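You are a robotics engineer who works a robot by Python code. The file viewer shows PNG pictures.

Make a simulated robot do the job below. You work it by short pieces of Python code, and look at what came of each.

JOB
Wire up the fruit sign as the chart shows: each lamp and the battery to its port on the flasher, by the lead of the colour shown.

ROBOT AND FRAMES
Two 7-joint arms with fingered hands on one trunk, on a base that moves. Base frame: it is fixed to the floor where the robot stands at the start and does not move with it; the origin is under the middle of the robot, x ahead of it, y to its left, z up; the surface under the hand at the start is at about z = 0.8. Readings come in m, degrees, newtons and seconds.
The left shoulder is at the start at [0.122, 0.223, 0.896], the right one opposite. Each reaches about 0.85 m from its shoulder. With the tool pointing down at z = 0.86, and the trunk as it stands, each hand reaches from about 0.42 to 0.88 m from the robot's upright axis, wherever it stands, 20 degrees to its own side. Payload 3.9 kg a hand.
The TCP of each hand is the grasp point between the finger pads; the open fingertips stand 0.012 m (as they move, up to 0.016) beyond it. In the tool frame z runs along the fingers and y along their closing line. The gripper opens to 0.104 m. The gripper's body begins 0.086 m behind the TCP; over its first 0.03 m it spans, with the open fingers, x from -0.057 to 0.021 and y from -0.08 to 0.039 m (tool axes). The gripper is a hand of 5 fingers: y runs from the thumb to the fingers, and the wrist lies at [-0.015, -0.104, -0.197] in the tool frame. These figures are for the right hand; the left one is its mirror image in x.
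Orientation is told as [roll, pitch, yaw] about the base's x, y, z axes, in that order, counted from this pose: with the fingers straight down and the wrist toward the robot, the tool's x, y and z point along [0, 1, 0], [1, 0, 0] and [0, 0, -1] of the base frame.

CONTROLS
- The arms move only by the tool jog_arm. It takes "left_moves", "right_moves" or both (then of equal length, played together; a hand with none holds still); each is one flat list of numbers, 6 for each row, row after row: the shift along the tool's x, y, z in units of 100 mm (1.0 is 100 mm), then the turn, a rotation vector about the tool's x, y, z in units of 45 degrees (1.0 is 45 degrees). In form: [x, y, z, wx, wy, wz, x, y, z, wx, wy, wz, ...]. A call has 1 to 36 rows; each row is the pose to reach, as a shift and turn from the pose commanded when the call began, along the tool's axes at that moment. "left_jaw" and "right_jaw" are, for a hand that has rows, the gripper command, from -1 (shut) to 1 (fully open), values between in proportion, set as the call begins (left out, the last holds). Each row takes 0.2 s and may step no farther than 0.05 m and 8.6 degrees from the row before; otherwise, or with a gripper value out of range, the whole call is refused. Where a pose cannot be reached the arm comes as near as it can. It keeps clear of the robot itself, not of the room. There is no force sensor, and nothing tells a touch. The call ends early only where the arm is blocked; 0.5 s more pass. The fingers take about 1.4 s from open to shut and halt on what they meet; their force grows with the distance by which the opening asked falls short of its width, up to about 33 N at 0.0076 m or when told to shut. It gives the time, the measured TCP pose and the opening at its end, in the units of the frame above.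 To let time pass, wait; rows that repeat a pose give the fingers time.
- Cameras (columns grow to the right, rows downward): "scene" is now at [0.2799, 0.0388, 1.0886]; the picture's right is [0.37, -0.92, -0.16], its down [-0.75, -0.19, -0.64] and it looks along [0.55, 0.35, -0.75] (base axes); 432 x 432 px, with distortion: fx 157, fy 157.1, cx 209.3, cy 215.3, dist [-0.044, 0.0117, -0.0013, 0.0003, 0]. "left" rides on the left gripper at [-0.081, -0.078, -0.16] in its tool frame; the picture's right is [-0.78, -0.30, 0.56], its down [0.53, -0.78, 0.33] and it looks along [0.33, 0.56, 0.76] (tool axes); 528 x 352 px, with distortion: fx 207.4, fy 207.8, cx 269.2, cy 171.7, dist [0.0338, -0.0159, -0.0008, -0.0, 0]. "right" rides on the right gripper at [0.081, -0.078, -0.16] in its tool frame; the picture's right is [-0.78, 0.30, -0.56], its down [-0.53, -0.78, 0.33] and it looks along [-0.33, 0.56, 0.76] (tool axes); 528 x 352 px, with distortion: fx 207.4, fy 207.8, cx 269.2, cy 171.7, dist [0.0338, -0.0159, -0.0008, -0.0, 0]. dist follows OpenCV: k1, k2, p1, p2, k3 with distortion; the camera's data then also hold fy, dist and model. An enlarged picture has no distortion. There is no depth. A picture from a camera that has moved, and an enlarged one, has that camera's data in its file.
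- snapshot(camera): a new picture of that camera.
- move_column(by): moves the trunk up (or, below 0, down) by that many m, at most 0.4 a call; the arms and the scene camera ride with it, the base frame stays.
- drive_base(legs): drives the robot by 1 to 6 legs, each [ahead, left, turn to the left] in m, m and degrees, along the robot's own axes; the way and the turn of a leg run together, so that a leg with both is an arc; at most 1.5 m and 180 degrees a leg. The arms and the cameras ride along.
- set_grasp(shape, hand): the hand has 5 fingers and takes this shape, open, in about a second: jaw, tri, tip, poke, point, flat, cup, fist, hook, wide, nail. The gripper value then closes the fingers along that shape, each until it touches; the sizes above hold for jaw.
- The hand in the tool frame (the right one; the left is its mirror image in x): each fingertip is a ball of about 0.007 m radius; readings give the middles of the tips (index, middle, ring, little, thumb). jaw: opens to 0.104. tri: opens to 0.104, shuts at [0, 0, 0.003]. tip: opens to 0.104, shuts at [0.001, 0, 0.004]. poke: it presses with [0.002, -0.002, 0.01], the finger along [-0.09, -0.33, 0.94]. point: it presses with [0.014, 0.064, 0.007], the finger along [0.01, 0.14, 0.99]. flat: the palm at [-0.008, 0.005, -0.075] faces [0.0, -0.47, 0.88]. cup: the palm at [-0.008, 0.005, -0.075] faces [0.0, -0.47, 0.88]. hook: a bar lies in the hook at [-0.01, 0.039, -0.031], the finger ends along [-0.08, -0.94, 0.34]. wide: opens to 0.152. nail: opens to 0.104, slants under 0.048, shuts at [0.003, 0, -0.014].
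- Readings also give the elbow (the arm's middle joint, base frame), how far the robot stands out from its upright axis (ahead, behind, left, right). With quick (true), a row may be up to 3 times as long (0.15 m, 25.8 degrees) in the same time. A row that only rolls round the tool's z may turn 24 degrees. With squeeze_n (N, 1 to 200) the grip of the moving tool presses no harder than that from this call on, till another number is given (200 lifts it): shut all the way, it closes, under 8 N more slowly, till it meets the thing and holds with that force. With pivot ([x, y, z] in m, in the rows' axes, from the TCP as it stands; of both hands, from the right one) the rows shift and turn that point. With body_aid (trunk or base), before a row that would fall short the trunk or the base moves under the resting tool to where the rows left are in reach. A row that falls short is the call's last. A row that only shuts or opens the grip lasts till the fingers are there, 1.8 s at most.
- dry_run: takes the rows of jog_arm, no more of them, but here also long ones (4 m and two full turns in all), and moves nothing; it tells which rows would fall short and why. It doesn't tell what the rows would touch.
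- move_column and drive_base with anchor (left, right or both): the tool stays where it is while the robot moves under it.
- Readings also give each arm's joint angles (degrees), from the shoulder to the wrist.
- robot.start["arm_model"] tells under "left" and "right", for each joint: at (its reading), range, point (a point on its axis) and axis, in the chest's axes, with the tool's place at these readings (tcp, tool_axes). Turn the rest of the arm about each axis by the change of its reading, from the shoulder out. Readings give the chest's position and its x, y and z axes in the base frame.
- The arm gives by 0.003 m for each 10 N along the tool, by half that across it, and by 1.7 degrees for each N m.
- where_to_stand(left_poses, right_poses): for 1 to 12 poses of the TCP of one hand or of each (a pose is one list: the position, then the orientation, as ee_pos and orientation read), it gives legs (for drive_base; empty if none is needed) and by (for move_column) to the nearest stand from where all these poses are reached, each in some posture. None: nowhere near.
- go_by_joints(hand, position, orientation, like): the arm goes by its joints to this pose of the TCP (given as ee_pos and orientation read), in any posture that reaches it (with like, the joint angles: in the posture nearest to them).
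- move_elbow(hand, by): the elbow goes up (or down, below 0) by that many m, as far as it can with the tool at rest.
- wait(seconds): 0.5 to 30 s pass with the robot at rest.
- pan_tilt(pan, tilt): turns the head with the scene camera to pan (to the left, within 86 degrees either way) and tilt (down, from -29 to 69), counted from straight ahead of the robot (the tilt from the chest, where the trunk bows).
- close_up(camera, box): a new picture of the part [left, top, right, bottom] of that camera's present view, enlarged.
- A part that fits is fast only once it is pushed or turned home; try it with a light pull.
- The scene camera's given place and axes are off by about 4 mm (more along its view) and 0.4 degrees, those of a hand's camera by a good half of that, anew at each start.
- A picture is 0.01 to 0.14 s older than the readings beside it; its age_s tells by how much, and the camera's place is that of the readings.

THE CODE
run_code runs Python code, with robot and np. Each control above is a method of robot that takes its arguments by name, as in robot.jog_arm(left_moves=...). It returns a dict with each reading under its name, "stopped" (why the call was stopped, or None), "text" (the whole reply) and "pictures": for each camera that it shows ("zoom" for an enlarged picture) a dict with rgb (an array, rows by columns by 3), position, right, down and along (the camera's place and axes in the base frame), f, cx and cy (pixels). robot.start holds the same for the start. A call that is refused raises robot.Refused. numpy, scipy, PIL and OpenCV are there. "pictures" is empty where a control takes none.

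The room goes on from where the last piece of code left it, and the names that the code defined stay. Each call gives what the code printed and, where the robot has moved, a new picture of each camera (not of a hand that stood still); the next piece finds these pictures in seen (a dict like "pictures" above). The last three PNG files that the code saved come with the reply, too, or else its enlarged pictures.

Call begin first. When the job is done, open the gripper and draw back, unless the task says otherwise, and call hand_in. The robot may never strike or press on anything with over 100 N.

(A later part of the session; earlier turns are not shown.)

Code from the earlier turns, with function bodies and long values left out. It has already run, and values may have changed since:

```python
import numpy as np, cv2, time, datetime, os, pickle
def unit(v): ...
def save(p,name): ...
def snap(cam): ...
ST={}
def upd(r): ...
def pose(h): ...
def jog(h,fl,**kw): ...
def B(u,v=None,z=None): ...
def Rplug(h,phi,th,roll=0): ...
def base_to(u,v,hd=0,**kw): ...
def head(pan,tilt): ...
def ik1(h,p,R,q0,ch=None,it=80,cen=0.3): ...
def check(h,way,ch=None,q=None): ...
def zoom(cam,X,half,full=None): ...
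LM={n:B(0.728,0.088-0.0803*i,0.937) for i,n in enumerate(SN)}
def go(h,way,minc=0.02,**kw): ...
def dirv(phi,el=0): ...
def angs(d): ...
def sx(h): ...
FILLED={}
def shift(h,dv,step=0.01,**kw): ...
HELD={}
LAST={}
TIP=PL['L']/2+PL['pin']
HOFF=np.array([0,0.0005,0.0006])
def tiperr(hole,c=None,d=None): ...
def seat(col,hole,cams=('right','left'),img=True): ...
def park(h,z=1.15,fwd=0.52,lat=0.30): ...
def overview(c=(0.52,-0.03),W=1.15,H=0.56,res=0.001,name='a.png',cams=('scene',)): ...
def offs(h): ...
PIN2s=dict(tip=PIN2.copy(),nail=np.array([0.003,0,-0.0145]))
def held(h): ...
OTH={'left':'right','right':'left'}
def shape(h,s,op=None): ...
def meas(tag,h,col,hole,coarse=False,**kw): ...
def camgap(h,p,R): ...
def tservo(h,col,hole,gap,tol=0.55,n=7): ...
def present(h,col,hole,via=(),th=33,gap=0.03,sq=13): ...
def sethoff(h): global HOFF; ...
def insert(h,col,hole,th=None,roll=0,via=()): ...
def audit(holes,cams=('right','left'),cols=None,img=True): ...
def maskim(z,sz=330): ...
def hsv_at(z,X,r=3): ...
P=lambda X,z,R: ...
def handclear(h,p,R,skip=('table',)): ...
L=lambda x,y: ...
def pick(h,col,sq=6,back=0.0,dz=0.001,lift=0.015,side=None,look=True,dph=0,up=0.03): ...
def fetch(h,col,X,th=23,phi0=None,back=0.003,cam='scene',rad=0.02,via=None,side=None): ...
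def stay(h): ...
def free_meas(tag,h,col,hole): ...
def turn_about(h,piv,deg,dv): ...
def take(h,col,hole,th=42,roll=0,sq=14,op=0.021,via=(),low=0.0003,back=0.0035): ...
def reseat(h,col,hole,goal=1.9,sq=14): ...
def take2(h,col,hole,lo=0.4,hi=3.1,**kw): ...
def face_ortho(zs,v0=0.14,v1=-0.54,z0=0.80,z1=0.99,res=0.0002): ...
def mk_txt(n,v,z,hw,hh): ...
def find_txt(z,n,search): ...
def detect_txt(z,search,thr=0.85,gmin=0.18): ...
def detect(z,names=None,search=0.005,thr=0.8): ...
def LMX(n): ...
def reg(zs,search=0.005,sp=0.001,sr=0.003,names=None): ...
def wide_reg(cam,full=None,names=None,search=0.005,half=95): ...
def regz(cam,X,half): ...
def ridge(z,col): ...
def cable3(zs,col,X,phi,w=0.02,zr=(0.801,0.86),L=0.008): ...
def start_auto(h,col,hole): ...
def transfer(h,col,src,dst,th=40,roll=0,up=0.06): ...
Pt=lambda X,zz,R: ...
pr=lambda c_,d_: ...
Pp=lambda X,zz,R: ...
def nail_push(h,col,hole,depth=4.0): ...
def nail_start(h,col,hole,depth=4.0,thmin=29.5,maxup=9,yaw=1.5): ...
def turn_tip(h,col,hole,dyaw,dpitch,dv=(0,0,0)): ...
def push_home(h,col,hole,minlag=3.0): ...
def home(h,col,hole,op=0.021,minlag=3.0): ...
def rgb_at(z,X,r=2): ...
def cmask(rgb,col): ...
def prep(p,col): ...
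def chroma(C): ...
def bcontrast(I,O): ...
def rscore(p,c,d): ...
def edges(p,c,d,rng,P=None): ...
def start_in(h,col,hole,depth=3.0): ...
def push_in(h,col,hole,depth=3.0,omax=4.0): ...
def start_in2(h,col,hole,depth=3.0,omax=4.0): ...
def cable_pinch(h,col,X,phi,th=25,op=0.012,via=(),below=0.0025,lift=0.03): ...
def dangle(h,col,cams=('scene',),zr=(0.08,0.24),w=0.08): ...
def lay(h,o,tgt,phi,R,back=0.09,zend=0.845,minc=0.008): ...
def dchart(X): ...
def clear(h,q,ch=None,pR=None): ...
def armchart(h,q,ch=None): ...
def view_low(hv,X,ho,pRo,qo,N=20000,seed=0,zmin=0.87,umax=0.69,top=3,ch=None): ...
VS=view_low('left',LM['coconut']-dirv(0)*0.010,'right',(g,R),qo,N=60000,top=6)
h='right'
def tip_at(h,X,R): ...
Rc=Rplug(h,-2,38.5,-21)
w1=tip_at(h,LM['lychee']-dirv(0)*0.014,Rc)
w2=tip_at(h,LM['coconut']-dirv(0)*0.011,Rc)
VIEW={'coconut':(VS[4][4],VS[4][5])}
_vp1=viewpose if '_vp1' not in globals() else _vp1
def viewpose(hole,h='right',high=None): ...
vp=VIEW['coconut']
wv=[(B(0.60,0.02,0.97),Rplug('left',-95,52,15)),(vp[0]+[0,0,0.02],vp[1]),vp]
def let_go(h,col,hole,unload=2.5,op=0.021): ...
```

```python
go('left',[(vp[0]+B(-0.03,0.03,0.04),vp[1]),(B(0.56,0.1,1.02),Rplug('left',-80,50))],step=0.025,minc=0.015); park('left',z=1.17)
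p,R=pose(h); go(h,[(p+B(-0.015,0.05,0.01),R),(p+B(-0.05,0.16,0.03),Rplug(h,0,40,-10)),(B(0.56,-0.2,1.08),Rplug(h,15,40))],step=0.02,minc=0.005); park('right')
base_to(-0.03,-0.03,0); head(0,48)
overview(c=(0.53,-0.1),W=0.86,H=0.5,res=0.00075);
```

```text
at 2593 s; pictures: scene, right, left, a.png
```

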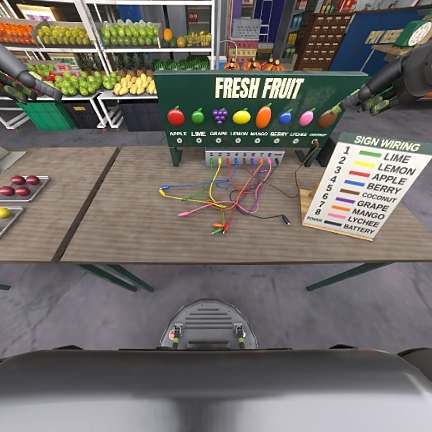

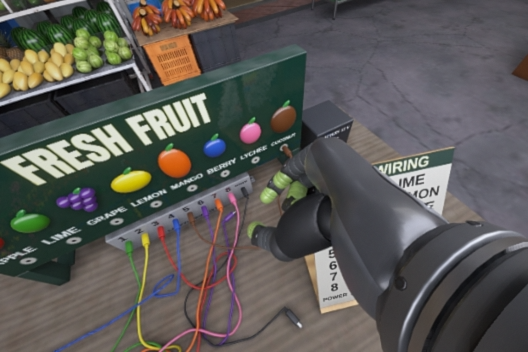

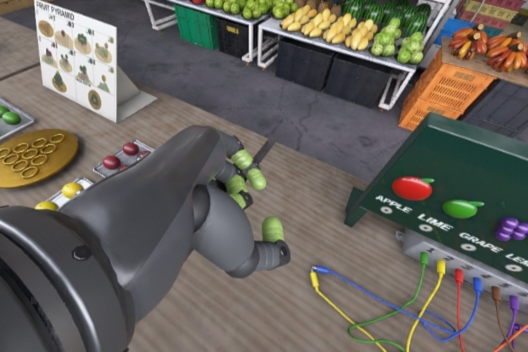

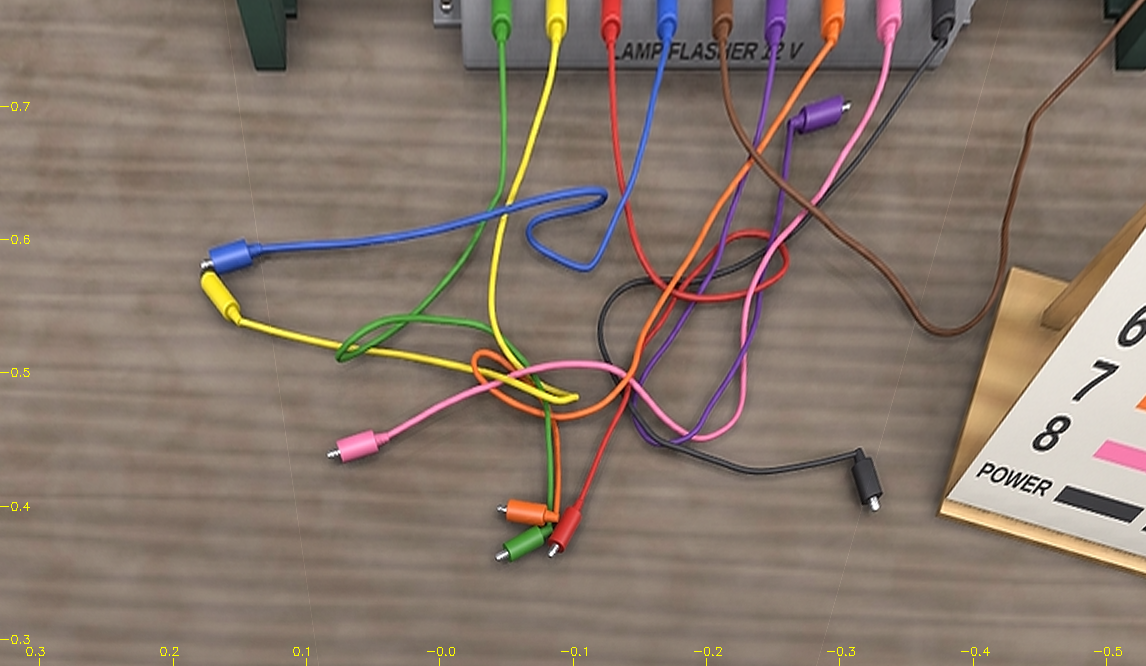

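```python
h='right'; base_to(-0.05,0.10,0); head(-10,48)
assert fetch(h,'pink',B(0.443,0.062,0.807),back=0.0045,via=[(B(0.45,0.0,0.98),Rplug(h,90,23))])
go(h,[(B(0.445,0.05,0.87),Rplug(h,105,23)),(B(0.46,-0.05,0.94),Rplug(h,60,25)),(B(0.51,-0.2,0.98),Rplug(h,20,28)),(B(0.62,-0.34,0.98),Rplug(h,0,31))],step=0.015,rstep=4,minc=0.01); print(held(h)); upd(robot.wait(seconds=0.5))
save(zoom('scene',[B(0.7,0.2,0.8),B(0.35,-0.35,0.8)],36),'b.png')
```

```text
locate scene pink [0.4439 0.0616] 109.6 {'n': [43], 'med': 0.269, 'sc': [0.7], 'blob': 1, 'reg': 0}
locate right pink [0.4431 0.0617] 107.4 {'n': [50], 'med': 0.092, 'sc': [0.8], 'blob': 1, 'reg': 4}
locate right pink [0.4448 0.0614] 108.1 {'n': [49], 'med': 0.116, 'sc': [0.78], 'blob': 1, 'reg': 0}
picked 0.0068 [  3.7   9.7 -13.    3.3 -13.9 -15. ]
held True [  3.7   9.7 -13.    3.3 -13.9 -15. ]
True
at 2622 s; pictures: scene, right, left, a.png, b.png
```

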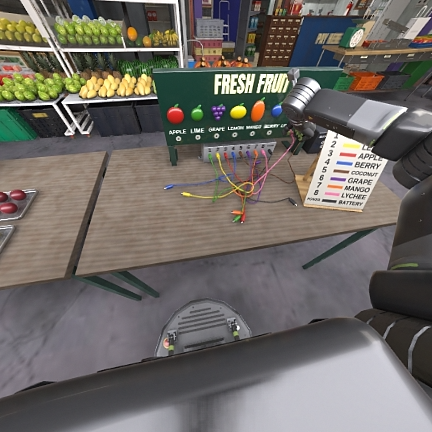

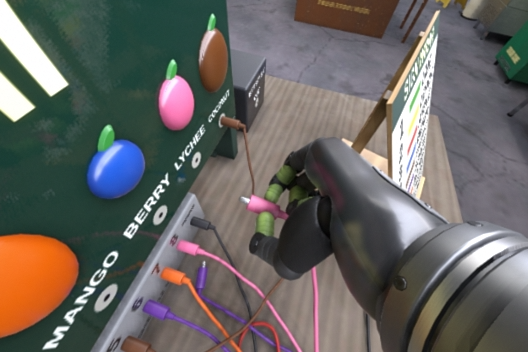

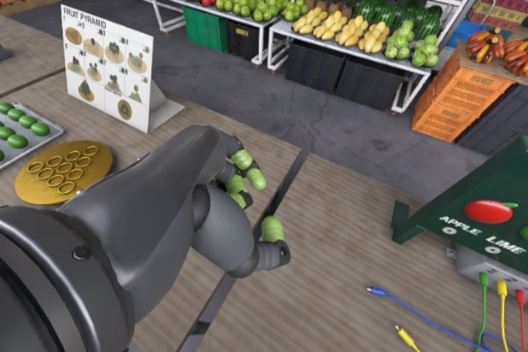

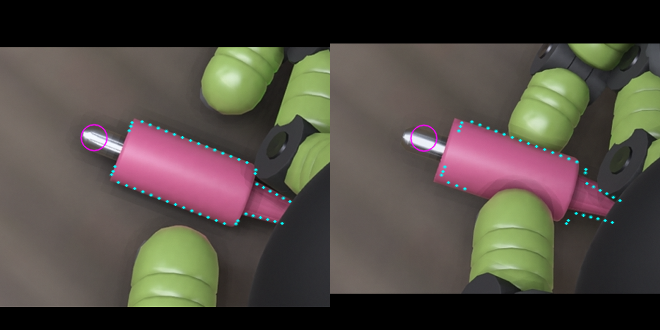

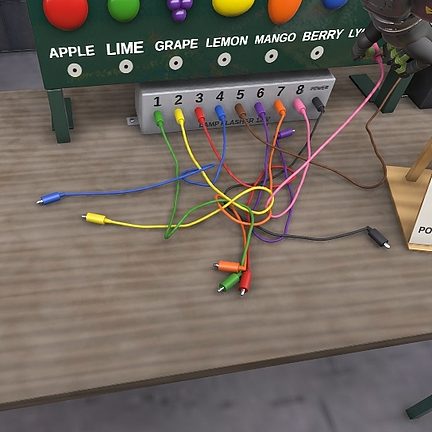

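```python
base_to(-0.01,0.03,0,anchor='right'); print(held(h)); head(-25,42)
vp=viewpose('lychee',h); print(check('left',[(vp[0]+B(-0.05,0.03,0.1),vp[1]),vp]))
ct,dt=HELD[h]; R=Rplug(h,0,29); p=LM['lychee']-dirv(0)*0.03-R@(ct+dt*TIP); print(check(h,[(p,R)]))
go(h,[(B(0.665,-0.40,0.965),Rplug(h,0,30))],step=0.01,minc=0.01)
present(h,'pink','lychee',th=30); print(armchart(h,np.array(ST[h+'_joint angles'])))
```

```text
True
((0.025, 'palm', 'lamps'), np.float64(0.0), 15, array([101.,  -8., -66.,  37.,  79., -62.,  60.]))
((0.028, 'cam', 'lamps'), np.float64(0.0), 26, array([ 106.,   42., -108.,   67., -125.,   78.,  -49.]))
first tip [-28.9  -1.6   2. ] ang -0.1 14.6 hold (-3.5, 5.0, 15.0) n [38, 20] med 0.09 reg [8, 8] op 6.3
second tip [-28.9  -1.5   2.5] ang -0.5 15.9 hold (-3.7, 5.0, 13.7) n [38, 20] med 0.08 reg [8, 8] op 6.3
{'upper': 0.179, 'fore': 0.052, 'wrist': 0.064, 'wrist2': 0.044, 'palm': 0.048, 'cam': 0.133}
at 2638 s; pictures: scene, right, left, a.png
```

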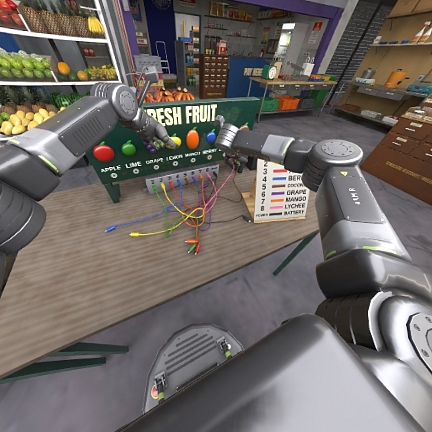

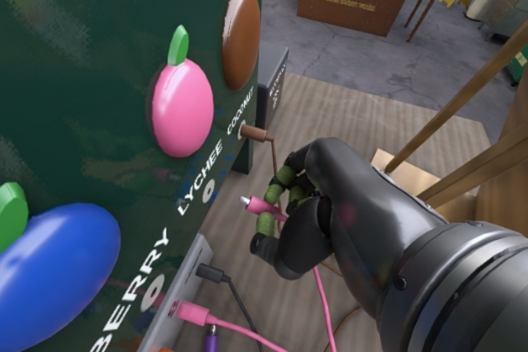

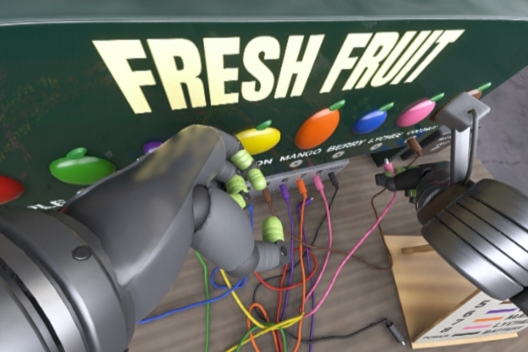

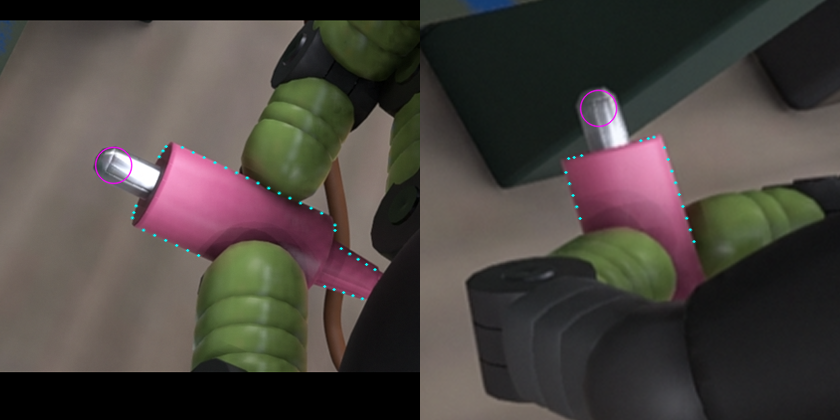

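```python
import inspect
import glob,re,os
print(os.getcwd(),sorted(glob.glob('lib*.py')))
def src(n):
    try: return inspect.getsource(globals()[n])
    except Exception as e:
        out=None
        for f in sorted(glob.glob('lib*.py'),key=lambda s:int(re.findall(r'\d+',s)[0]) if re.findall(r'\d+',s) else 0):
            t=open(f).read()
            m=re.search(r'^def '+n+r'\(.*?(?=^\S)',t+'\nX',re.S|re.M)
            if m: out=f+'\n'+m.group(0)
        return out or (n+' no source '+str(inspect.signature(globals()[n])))
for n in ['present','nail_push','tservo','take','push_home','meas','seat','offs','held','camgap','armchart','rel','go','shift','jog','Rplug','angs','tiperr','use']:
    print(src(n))
```

```text
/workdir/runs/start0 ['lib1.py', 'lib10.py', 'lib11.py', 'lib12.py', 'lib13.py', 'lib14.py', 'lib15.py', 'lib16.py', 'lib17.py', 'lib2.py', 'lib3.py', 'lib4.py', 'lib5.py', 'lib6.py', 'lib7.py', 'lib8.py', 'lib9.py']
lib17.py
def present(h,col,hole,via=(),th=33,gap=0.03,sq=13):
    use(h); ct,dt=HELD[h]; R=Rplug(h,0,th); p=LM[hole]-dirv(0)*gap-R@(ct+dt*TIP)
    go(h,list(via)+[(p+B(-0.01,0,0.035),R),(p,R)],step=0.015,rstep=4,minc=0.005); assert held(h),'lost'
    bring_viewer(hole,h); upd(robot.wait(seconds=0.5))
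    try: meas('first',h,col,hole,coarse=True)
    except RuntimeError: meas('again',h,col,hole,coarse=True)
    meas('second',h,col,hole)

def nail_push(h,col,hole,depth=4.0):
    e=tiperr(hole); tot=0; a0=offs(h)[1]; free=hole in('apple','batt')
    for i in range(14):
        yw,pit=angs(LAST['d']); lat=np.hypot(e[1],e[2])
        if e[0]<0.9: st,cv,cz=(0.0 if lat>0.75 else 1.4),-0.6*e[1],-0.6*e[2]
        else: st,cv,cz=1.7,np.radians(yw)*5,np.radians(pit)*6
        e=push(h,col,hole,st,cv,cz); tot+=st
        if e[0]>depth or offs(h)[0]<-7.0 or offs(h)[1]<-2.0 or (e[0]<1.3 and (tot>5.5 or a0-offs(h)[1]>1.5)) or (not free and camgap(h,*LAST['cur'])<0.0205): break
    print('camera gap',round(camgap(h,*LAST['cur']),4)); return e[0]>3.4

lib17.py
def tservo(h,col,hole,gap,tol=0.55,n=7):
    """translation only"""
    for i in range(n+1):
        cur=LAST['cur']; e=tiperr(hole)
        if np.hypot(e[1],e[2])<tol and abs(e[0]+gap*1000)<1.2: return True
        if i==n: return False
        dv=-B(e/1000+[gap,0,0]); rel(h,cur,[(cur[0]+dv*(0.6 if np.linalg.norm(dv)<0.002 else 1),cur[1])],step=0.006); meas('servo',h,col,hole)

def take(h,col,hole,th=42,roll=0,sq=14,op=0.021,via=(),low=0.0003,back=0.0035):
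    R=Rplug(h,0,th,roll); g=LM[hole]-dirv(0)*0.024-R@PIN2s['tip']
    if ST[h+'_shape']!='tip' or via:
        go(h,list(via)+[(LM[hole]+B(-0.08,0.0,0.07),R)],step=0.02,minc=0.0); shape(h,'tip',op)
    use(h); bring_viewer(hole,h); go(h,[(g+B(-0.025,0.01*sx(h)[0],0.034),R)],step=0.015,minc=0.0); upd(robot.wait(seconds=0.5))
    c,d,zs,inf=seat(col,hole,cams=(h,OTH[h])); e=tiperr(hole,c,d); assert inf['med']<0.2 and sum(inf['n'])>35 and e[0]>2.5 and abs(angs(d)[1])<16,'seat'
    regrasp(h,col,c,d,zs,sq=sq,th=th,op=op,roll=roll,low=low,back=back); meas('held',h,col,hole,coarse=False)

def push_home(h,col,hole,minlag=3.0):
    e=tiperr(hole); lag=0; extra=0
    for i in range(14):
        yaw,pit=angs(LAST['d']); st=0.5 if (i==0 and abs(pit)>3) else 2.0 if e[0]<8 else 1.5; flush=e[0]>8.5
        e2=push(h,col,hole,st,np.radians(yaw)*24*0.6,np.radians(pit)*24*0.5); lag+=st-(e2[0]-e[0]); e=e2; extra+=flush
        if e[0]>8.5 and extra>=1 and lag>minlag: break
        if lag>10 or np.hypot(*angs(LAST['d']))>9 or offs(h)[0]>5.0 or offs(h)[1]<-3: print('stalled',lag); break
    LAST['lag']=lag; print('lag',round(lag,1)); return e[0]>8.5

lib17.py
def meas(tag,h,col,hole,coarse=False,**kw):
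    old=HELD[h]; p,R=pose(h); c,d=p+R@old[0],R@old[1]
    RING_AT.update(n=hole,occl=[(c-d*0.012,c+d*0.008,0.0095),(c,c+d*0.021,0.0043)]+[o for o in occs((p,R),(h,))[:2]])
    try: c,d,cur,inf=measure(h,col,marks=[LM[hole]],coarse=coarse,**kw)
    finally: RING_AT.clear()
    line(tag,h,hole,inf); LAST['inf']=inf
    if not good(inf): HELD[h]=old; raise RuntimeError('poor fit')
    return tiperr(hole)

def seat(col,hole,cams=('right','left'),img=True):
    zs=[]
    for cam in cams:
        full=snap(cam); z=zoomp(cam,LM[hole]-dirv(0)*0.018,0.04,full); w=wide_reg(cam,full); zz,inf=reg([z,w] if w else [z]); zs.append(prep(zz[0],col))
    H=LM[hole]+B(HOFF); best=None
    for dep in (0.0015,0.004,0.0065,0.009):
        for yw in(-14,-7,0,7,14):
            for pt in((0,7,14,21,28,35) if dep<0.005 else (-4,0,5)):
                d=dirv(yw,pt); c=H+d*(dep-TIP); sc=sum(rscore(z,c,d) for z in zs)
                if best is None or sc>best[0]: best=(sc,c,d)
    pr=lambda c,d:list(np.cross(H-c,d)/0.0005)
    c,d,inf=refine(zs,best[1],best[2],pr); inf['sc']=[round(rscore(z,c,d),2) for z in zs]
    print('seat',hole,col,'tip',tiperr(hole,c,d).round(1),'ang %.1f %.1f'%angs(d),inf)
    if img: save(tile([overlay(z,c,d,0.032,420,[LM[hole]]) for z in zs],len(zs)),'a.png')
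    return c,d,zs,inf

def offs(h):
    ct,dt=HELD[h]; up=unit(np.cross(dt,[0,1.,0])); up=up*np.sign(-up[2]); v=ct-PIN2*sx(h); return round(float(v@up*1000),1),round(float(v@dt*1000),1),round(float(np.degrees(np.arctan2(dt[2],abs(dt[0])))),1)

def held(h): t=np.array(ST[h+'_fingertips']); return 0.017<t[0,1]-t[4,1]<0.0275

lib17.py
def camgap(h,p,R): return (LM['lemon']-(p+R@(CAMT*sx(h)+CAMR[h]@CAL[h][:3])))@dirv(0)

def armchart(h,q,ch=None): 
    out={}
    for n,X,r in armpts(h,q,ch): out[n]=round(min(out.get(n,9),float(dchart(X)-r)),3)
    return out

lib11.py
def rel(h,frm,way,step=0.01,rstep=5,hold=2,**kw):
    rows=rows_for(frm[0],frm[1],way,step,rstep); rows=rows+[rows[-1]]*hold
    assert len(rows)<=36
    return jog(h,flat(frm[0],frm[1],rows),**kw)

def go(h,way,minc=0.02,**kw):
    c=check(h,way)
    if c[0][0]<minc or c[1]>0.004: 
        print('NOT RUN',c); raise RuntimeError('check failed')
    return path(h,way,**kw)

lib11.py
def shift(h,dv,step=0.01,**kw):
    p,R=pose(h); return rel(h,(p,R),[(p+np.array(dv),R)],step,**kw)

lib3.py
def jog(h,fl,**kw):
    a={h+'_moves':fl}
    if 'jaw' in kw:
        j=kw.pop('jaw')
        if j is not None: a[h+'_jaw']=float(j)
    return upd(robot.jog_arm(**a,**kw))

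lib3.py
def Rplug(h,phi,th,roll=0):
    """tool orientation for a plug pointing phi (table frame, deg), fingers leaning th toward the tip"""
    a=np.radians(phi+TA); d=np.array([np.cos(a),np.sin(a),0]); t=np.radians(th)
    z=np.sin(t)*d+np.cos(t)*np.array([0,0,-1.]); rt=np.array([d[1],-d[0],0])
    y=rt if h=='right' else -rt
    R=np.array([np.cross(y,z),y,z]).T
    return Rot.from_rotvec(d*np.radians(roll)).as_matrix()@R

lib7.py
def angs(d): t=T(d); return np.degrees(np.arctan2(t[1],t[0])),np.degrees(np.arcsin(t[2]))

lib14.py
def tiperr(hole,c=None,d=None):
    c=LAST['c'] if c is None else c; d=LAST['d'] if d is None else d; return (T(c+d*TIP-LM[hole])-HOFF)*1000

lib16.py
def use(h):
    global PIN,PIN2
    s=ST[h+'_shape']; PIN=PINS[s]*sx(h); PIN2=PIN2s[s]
at 2638 s; pictures: none, as the robot has not moved
```

```python
h='right'
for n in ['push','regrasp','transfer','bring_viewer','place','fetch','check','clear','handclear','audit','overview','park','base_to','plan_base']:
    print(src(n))
ct,dt=HELD[h]; ra=offs(h)[2]; s=sx(h)[0]; hole='lychee'
for th in (25,26,26.5,27,27.5,28.5):
  for yaw in (1,2.5,4):
    yw=angs(Rplug(h,0,th)@dt)[0]; R=Rplug(h,float(np.clip(-yw+s*yaw,-8,8)),th); p=LM[hole]+B(HOFF)-dirv(0)*0.007-R@(ct+dt*TIP)
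    print(th,yaw,round(camgap(h,p,R),4),np.round(angs(R@dt),1))
```

```text
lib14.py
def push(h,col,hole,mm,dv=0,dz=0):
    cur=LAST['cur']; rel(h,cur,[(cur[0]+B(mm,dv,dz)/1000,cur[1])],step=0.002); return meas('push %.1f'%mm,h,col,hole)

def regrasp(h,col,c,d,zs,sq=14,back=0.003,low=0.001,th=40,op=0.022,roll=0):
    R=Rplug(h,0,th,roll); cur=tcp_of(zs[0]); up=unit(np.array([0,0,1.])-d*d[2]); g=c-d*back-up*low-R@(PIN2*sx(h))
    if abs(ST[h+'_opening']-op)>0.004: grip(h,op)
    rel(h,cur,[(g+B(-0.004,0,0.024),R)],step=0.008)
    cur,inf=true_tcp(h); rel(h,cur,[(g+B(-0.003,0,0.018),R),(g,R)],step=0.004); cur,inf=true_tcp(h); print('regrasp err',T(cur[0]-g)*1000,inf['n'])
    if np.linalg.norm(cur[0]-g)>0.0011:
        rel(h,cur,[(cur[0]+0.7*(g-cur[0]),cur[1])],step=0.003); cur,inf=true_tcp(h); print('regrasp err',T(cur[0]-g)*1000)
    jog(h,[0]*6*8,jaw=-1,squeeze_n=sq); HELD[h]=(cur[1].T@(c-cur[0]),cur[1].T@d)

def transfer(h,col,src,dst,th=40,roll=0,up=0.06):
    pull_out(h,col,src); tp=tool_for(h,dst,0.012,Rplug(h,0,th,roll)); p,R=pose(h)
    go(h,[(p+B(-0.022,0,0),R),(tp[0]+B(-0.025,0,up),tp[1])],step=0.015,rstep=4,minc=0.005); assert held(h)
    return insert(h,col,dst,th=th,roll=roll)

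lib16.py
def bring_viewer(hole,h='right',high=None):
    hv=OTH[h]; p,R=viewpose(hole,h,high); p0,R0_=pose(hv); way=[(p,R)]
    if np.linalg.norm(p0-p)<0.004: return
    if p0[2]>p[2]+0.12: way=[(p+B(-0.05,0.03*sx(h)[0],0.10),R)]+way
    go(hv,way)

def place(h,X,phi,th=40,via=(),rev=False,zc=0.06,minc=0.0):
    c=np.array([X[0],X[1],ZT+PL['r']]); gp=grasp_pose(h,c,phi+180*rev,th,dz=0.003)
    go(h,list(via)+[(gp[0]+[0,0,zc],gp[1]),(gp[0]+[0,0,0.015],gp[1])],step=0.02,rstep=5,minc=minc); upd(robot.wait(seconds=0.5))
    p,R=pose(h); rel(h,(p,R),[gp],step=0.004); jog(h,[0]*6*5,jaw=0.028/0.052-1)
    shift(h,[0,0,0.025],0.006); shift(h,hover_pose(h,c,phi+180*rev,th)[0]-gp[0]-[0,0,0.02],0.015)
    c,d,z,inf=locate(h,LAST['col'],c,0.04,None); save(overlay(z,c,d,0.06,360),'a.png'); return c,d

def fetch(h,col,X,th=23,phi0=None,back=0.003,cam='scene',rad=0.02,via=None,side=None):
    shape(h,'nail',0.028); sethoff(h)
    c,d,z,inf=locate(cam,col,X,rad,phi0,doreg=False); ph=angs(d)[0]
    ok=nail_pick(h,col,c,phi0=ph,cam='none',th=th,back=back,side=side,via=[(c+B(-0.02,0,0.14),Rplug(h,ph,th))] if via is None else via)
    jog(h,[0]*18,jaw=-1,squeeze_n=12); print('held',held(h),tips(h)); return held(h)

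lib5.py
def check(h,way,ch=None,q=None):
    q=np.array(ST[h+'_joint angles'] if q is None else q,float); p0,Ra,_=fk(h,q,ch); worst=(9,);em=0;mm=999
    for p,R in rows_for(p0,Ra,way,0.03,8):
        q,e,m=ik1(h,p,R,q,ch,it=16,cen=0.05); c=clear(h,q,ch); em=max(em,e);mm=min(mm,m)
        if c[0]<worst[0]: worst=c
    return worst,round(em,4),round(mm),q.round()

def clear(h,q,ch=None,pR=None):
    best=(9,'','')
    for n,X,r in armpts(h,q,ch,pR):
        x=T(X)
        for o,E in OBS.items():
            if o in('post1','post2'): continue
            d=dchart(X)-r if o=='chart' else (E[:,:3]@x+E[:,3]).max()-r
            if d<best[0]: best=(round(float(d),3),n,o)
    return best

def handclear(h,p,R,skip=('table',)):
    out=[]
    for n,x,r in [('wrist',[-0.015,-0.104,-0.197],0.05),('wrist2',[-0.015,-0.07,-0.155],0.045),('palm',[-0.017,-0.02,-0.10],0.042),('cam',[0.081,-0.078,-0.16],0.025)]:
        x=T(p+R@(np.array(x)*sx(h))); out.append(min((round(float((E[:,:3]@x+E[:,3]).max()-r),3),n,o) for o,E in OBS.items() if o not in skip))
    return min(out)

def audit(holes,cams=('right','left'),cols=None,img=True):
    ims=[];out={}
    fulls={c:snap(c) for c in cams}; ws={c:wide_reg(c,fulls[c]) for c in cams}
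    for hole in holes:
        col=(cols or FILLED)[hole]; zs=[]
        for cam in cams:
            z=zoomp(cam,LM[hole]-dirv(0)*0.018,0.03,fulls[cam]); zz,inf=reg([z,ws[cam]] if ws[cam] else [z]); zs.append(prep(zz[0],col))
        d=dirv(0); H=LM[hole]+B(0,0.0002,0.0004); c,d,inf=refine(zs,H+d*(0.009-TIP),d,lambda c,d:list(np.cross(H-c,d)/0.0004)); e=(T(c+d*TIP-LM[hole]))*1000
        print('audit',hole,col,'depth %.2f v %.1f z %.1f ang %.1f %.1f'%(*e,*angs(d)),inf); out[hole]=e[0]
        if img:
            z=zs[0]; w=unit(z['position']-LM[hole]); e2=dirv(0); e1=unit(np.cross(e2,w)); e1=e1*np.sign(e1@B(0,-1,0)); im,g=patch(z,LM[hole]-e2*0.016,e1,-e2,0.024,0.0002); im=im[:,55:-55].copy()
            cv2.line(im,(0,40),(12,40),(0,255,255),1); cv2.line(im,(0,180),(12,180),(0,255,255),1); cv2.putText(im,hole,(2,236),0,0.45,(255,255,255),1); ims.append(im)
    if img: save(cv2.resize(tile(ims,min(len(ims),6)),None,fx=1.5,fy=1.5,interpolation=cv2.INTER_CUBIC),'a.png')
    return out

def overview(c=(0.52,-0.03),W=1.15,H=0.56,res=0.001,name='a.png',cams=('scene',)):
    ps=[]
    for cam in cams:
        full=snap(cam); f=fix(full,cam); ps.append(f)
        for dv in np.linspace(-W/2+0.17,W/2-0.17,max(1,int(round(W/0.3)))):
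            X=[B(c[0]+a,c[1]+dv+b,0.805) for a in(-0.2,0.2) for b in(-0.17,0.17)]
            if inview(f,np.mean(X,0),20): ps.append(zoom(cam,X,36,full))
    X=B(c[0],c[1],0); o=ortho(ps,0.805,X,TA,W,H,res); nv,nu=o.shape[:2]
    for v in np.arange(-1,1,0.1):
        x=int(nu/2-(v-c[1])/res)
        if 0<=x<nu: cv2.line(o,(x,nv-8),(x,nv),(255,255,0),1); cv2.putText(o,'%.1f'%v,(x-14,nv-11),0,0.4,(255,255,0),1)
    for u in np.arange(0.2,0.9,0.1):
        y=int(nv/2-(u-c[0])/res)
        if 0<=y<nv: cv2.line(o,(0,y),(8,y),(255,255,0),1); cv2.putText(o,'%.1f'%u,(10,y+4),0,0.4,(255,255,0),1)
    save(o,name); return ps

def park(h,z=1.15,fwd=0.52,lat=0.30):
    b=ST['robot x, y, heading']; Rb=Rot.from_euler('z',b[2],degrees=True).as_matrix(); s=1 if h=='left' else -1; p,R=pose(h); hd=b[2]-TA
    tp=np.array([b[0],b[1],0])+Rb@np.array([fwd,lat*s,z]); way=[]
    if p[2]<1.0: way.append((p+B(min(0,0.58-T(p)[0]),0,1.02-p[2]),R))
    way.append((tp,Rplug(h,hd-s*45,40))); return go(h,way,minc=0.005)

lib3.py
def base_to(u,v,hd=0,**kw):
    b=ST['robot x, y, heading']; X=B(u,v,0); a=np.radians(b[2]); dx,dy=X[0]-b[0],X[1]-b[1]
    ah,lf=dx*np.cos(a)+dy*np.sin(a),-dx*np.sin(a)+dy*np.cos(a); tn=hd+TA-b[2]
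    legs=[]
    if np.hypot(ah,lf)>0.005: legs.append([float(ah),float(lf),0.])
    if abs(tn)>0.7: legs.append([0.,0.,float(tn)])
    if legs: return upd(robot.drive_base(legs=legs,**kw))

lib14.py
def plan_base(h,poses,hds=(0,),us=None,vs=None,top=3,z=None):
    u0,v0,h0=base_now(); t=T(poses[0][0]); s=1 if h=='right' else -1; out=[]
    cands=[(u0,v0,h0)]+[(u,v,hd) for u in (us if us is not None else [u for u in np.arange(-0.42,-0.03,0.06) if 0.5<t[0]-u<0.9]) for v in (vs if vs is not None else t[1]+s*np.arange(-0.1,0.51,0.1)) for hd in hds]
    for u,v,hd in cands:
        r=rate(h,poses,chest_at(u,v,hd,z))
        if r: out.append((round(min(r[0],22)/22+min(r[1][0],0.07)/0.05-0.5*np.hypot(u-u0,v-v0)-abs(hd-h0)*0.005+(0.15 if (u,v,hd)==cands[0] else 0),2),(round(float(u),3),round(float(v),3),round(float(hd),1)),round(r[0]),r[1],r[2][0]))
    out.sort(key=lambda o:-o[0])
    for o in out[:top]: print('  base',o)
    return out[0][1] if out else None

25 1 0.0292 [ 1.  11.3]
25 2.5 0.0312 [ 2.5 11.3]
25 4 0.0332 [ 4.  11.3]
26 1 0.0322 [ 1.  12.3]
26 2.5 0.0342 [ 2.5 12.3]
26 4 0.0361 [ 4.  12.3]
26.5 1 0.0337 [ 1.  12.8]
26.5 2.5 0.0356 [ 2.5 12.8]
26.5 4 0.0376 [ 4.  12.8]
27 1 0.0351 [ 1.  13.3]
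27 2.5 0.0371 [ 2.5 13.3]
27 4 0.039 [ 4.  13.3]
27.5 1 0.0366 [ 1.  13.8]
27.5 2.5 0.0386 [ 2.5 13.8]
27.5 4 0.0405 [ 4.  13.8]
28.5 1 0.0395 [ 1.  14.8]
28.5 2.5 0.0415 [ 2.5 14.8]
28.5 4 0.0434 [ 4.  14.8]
at 2638 s; pictures: none, as the robot has not moved
```

```python
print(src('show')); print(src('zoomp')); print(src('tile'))
a=snap('right'); b=snap('left'); c=snap('scene')
from PIL import Image
im=np.concatenate([a['rgb'],b['rgb']],0)
Image.fromarray(im).resize((1056,1408)).save('a.png')
Image.fromarray(c['rgb']).resize((864,864)).save('b.png')
```

```text
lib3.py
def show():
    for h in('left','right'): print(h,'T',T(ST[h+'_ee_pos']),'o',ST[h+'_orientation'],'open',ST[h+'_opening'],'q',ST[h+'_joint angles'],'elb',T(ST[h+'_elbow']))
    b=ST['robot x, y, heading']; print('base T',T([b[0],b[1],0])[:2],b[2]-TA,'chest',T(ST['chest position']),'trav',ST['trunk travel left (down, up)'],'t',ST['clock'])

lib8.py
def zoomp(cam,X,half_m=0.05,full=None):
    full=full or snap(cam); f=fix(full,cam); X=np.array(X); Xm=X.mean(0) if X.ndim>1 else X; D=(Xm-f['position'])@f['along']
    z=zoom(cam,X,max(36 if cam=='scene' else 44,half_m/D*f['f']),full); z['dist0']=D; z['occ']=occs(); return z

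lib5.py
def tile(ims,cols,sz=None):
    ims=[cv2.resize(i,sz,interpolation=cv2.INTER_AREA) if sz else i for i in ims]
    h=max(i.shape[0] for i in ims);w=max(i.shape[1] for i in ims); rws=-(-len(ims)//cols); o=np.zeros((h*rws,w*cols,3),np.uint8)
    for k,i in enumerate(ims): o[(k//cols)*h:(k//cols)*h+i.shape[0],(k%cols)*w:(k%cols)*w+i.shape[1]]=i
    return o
at 2638 s; pictures: a.png, b.png
```

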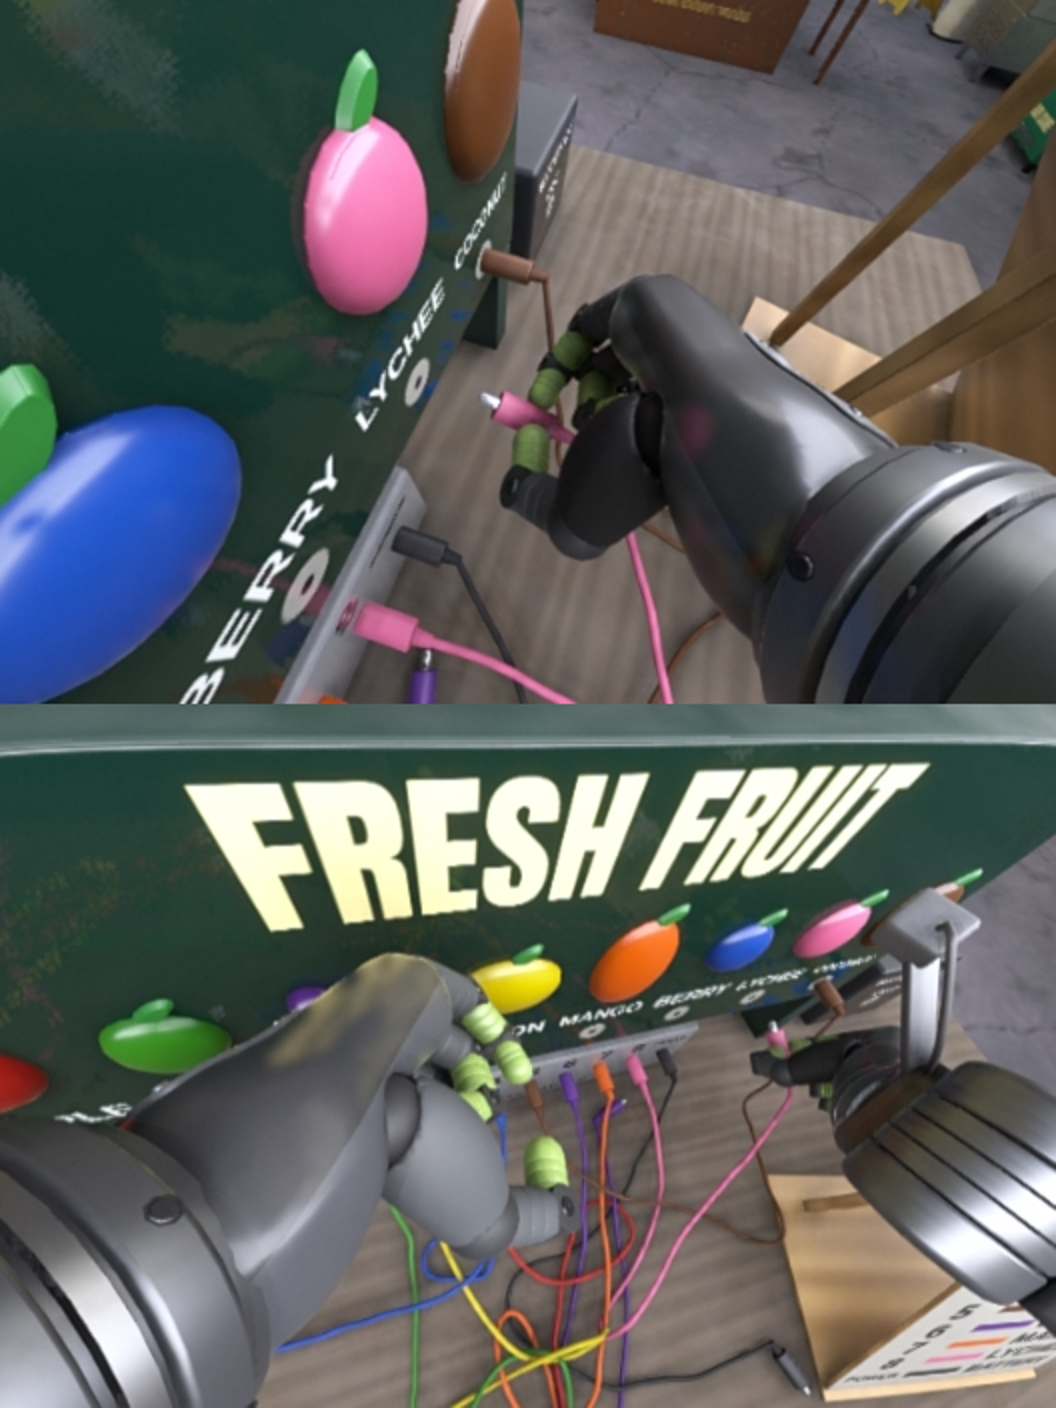

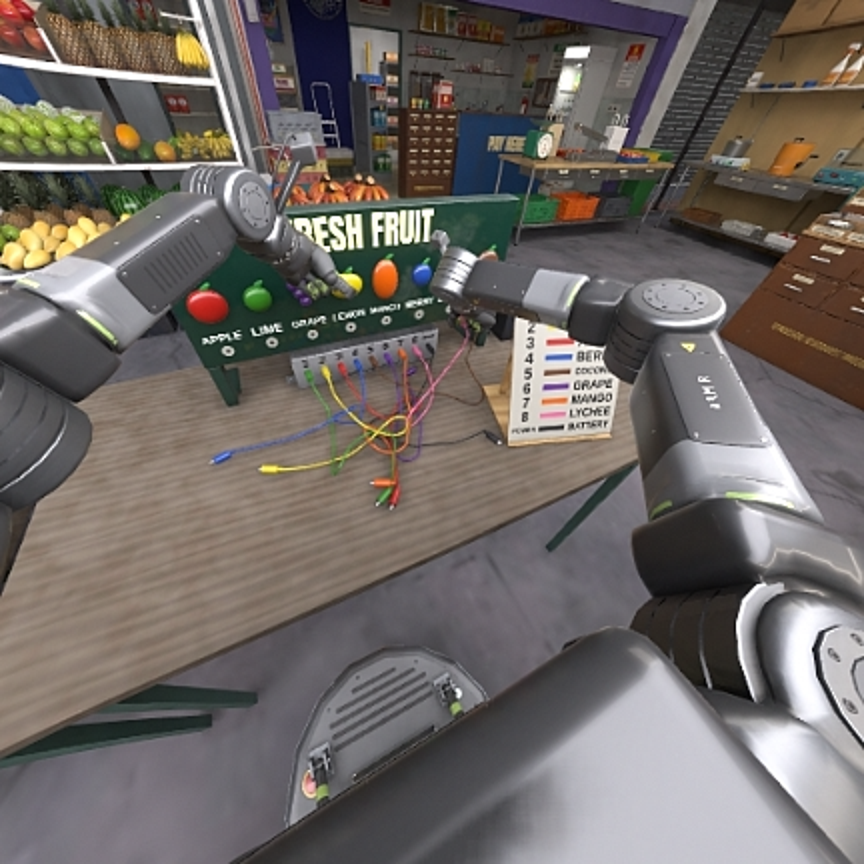

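```python
h='right'
meas('now',h,'pink','lychee')
ok=nail_start(h,'pink','lychee',thmin=26.5,maxup=14.5,yaw=2.5); print(ok, armchart(h,np.array(ST['right_joint angles'])))
```

```text
now tip [-28.8  -1.6   2.3] ang -0.8 15.3 hold (-3.6, 5.1, 14.3) n [38, 20] med 0.09 reg [8, 8] op 6.3
lean 26.5 camera gap at start 0.0361
near tip [-6.1 -1.9  0.3] ang 0.7 13.9 hold (-3.9, 5.0, 12.9) n [38, 17] med 0.08 reg [6, 10] op 6.2
servo tip [-1.3  0.   0.2] ang 0.5 13.7 hold (-4.3, 4.9, 13.1) n [38, 17] med 0.11 reg [4, 10] op 6.2
push 1.4 tip [-0.4  0.2  0.2] ang 0.3 14.0 hold (-3.2, 4.9, 12.8) n [38, 17] med 0.11 reg [4, 10] op 6.1
push 1.4 tip [-0.1  0.8  0.8] ang 0.7 16.2 hold (-2.7, 4.7, 10.5) n [38, 17] med 0.10 reg [4, 10] op 6.1
push 0.0 tip [0.1 0.5 0.3] ang 1.8 15.7 hold (-3.6, 4.6, 11.0) n [38, 16] med 0.10 reg [4, 10] op 6.1
push 1.4 tip [1.1 0.1 0.1] ang 1.1 14.1 hold (-3.7, 4.1, 12.7) n [37, 16] med 0.11 reg [3, 10] op 6.3
push 1.7 tip [1.6 0.5 0.4] ang 2.9 13.1 hold (-2.2, 3.9, 13.5) n [36, 16] med 0.10 reg [3, 10] op 5.8
push 1.7 tip [1.9 0.1 0. ] ang 3.7 10.6 hold (-2.2, 2.9, 16.1) n [35, 16] med 0.08 reg [2, 10] op 5.8
push 1.7 tip [2.2 0.1 0. ] ang 3.0 9.5 hold (-2.2, 2.5, 17.2) n [35, 14] med 0.11 reg [2, 10] op 5.8
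push 1.7 tip [ 2.9 -0.1 -0.3] ang 1.4 5.0 hold (-2.2, 1.3, 21.6) n [34, 12] med 0.10 reg [2, 10] op 5.9
push 1.7 tip [3.7 0.4 0.3] ang 1.7 4.2 hold (-2.9, 0.5, 22.4) n [34, 11] med 0.09 reg [2, 10] op 5.9
push 1.7 tip [ 4.1  0.1 -0.1] ang 1.2 3.0 hold (-2.8, 0.1, 23.6) n [32, 9] med 0.09 reg [2, 10] op 5.9
camera gap 0.0201
True {'upper': 0.163, 'fore': 0.054, 'wrist': 0.077, 'wrist2': 0.066, 'palm': 0.081, 'cam': 0.171}
at 2649 s; pictures: scene, right, a.png
```

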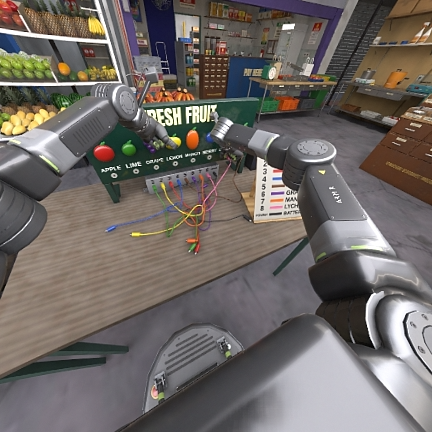

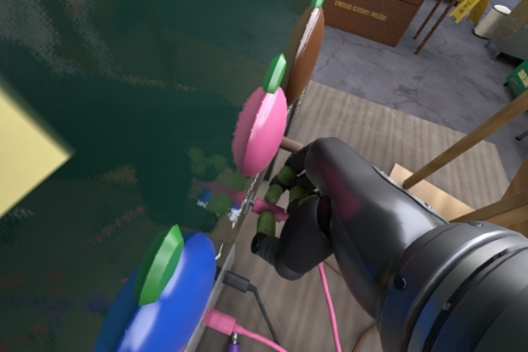

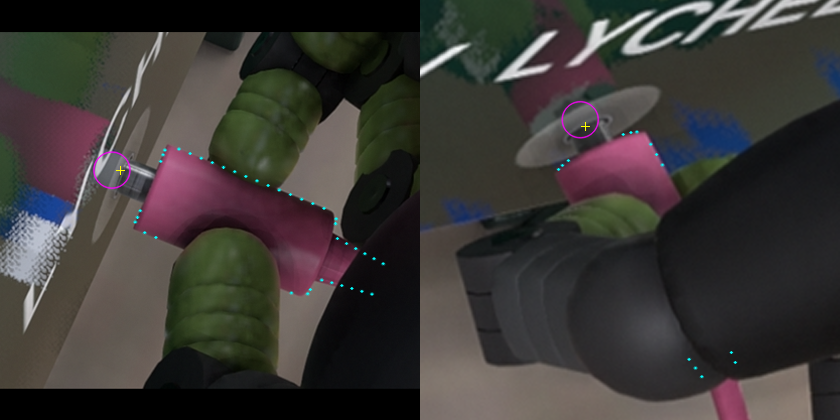

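```python
e=let_go(h,'pink','lychee',unload=2.0,op=0.024); print(e)
print(armchart(h,np.array(ST['right_joint angles'])))
for roll in (0,-10,-20):
  for th in (36,42):
    R=Rplug(h,0,th,roll); g=LM['lychee']-dirv(0)*0.024-R@PIN2s['tip']
    for nm,p in [('via',LM['lychee']+B(-0.08,0,0.07)),('via2',LM['lychee']+B(-0.055,0.02,0.06)),('hover',g+B(-0.025,0.01,0.034)),('g',g)]:
        q,e_,m=ik1(h,p,R,np.array(ST['right_joint angles'],float),None,it=40,cen=0.05); a=armchart(h,q); print(roll,th,nm,round(e_,4),round(m),min(a.items(),key=lambda x:x[1]),round(camgap(h,p,R),3))
```

```text
seat lychee pink tip [4.3 0.6 1. ] ang 1.0 7.1 {'n': [50, 20], 'med': 0.087, 'sc': [0.8, 0.29]}
[4.348  0.6407 1.0215]
{'upper': 0.181, 'fore': 0.073, 'wrist': 0.089, 'wrist2': 0.062, 'palm': 0.051, 'cam': 0.169}
0 36 via 0.0 31 ('palm', 0.002) 0.111
0 36 via2 0.0 32 ('palm', 0.033) 0.086
0 36 hover 0.0 35 ('palm', 0.033) 0.083
0 36 g 0.0 34 ('wrist2', 0.052) 0.058
0 42 via 0.0 31 ('palm', -0.003) 0.13
0 42 via2 0.0 31 ('palm', 0.029) 0.105
0 42 hover 0.0 30 ('palm', 0.03) 0.102
0 42 g 0.0 29 ('wrist2', 0.048) 0.077
-10 36 via 0.0 28 ('palm', 0.011) 0.111
-10 36 via2 0.0 29 ('palm', 0.042) 0.086
-10 36 hover 0.0 29 ('palm', 0.042) 0.083
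-10 36 g 0.0 28 ('palm', 0.068) 0.058
-10 42 via 0.0 24 ('palm', 0.006) 0.13
-10 42 via2 0.0 25 ('palm', 0.038) 0.105
-10 42 hover 0.0 23 ('palm', 0.038) 0.102
-10 42 g 0.0 22 ('wrist2', 0.065) 0.077
-20 36 via 0.0 23 ('palm', 0.021) 0.111
-20 36 via2 0.0 24 ('palm', 0.052) 0.086
-20 36 hover 0.0 23 ('palm', 0.051) 0.083
-20 36 g 0.0 22 ('palm', 0.075) 0.058
-20 42 via 0.0 18 ('palm', 0.016) 0.13
-20 42 via2 0.0 19 ('palm', 0.047) 0.105
-20 42 hover 0.0 17 ('palm', 0.046) 0.102
-20 42 g 0.0 17 ('palm', 0.071) 0.077
at 2654 s; pictures: scene, right, a.png
```

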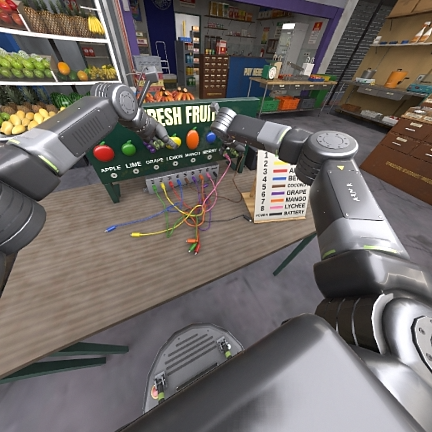

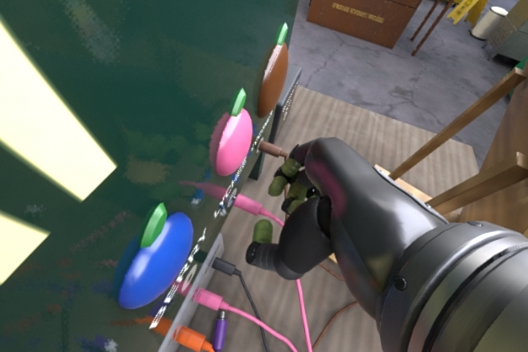

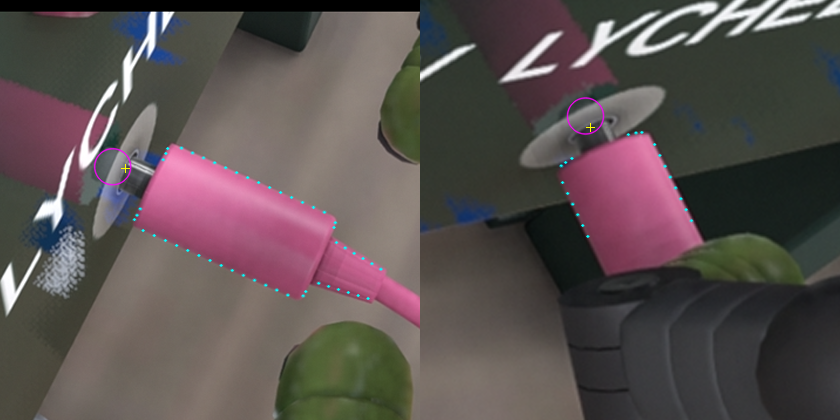

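```python
R=Rplug(h,0,42,0)
go(h,[(LM['lychee']+B(-0.06,0.035,0.06),R)],step=0.015,minc=0.005); shape(h,'tip',0.021)
o=take2(h,'pink','lychee',lo=0,hi=2.2,low=0.0005); print(o,armchart(h,np.array(ST['right_joint angles'])))
```

```text
seat lychee pink tip [ 4.1  0.2 -0.2] ang 0.2 4.0 {'n': [42, 50], 'med': 0.144, 'sc': [0.65, 0.79]}
regrasp err [-0.1199  0.3933 -0.7705] 7
held tip [4.  0.6 0.6] ang 0.6 5.6 hold (1.4, 3.7, 36.3) n [32, 15] med 0.09 reg [10, 13] op 11.6
(1.4, 3.7, 36.3) {'upper': 0.176, 'fore': 0.052, 'wrist': 0.066, 'wrist2': 0.049, 'palm': 0.061, 'cam': 0.129}
at 2668 s; pictures: scene, right, left, a.png
```

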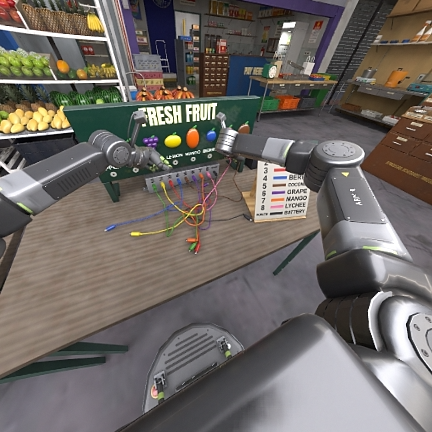

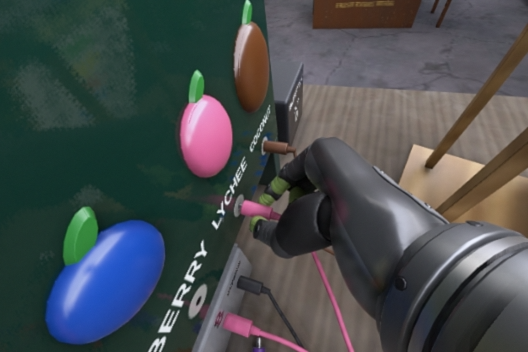

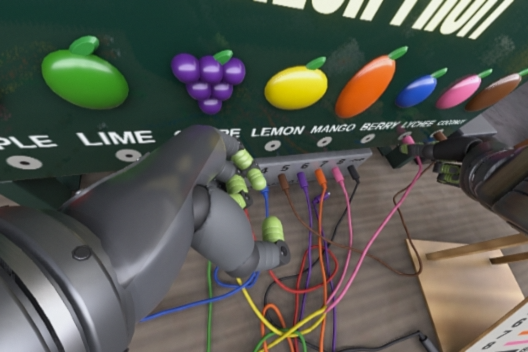

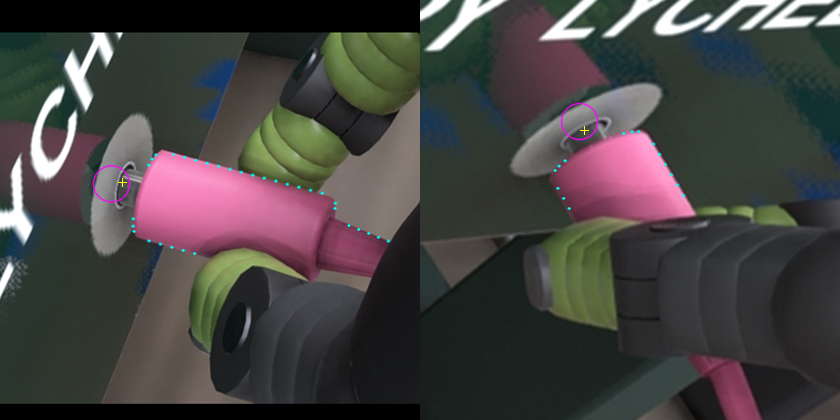

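```python
ok=home(h,'pink','lychee'); print(ok,FILLED,armchart(h,np.array(ST['right_joint angles'])))
```

```text
push 0.5 tip [4.  0.6 0.8] ang 1.2 4.8 hold (1.0, 3.4, 37.2) n [31, 14] med 0.11 reg [10, 13] op 11.6
push 2.0 tip [4.  0.7 0.7] ang 1.6 1.3 hold (0.8, 2.7, 40.5) n [31, 14] med 0.09 reg [10, 13] op 11.6
push 2.0 tip [4.1 0.7 0.8] ang 2.9 2.0 hold (0.6, 2.1, 39.7) n [30, 13] med 0.11 reg [9, 13] op 11.6
push 2.0 tip [4.6 0.7 0.7] ang 3.3 0.5 hold (0.8, 1.5, 41.0) n [30, 13] med 0.08 reg [10, 13] op 11.8
push 2.0 tip [9.  0.3 0.2] ang -0.3 -0.5 hold (1.5, 2.6, 42.2) n [27, 10] med 0.12 reg [9, 13] op 11.5
push 1.5 tip [8.9 0.3 0.1] ang 0.4 -1.0 hold (1.5, 2.0, 42.7) n [25, 9] med 0.12 reg [6, 13] op 11.5
lag 5.2
seat lychee pink tip [8.8 0.1 0.2] ang -0.8 1.0 {'n': [42, 37], 'med': 0.124, 'sc': [0.66, 0.59]}
SEATED lychee pink
True {'p6': 'purple', 'p3': 'red', 'anv': 1, 'tmp': 1, 'edge': 1, 'p1': 'green', 'p2': 'yellow', 'p8': 'pink', 'p5': 'brown', 'p4': 'blue', 'p7': 'orange', 'p9': 'black', 'coconut': 'brown', 'lychee': 'pink'} {'upper': 0.192, 'fore': 0.078, 'wrist': 0.086, 'wrist2': 0.055, 'palm': 0.038, 'cam': 0.144}
at 2678 s; pictures: scene, right, a.png
```

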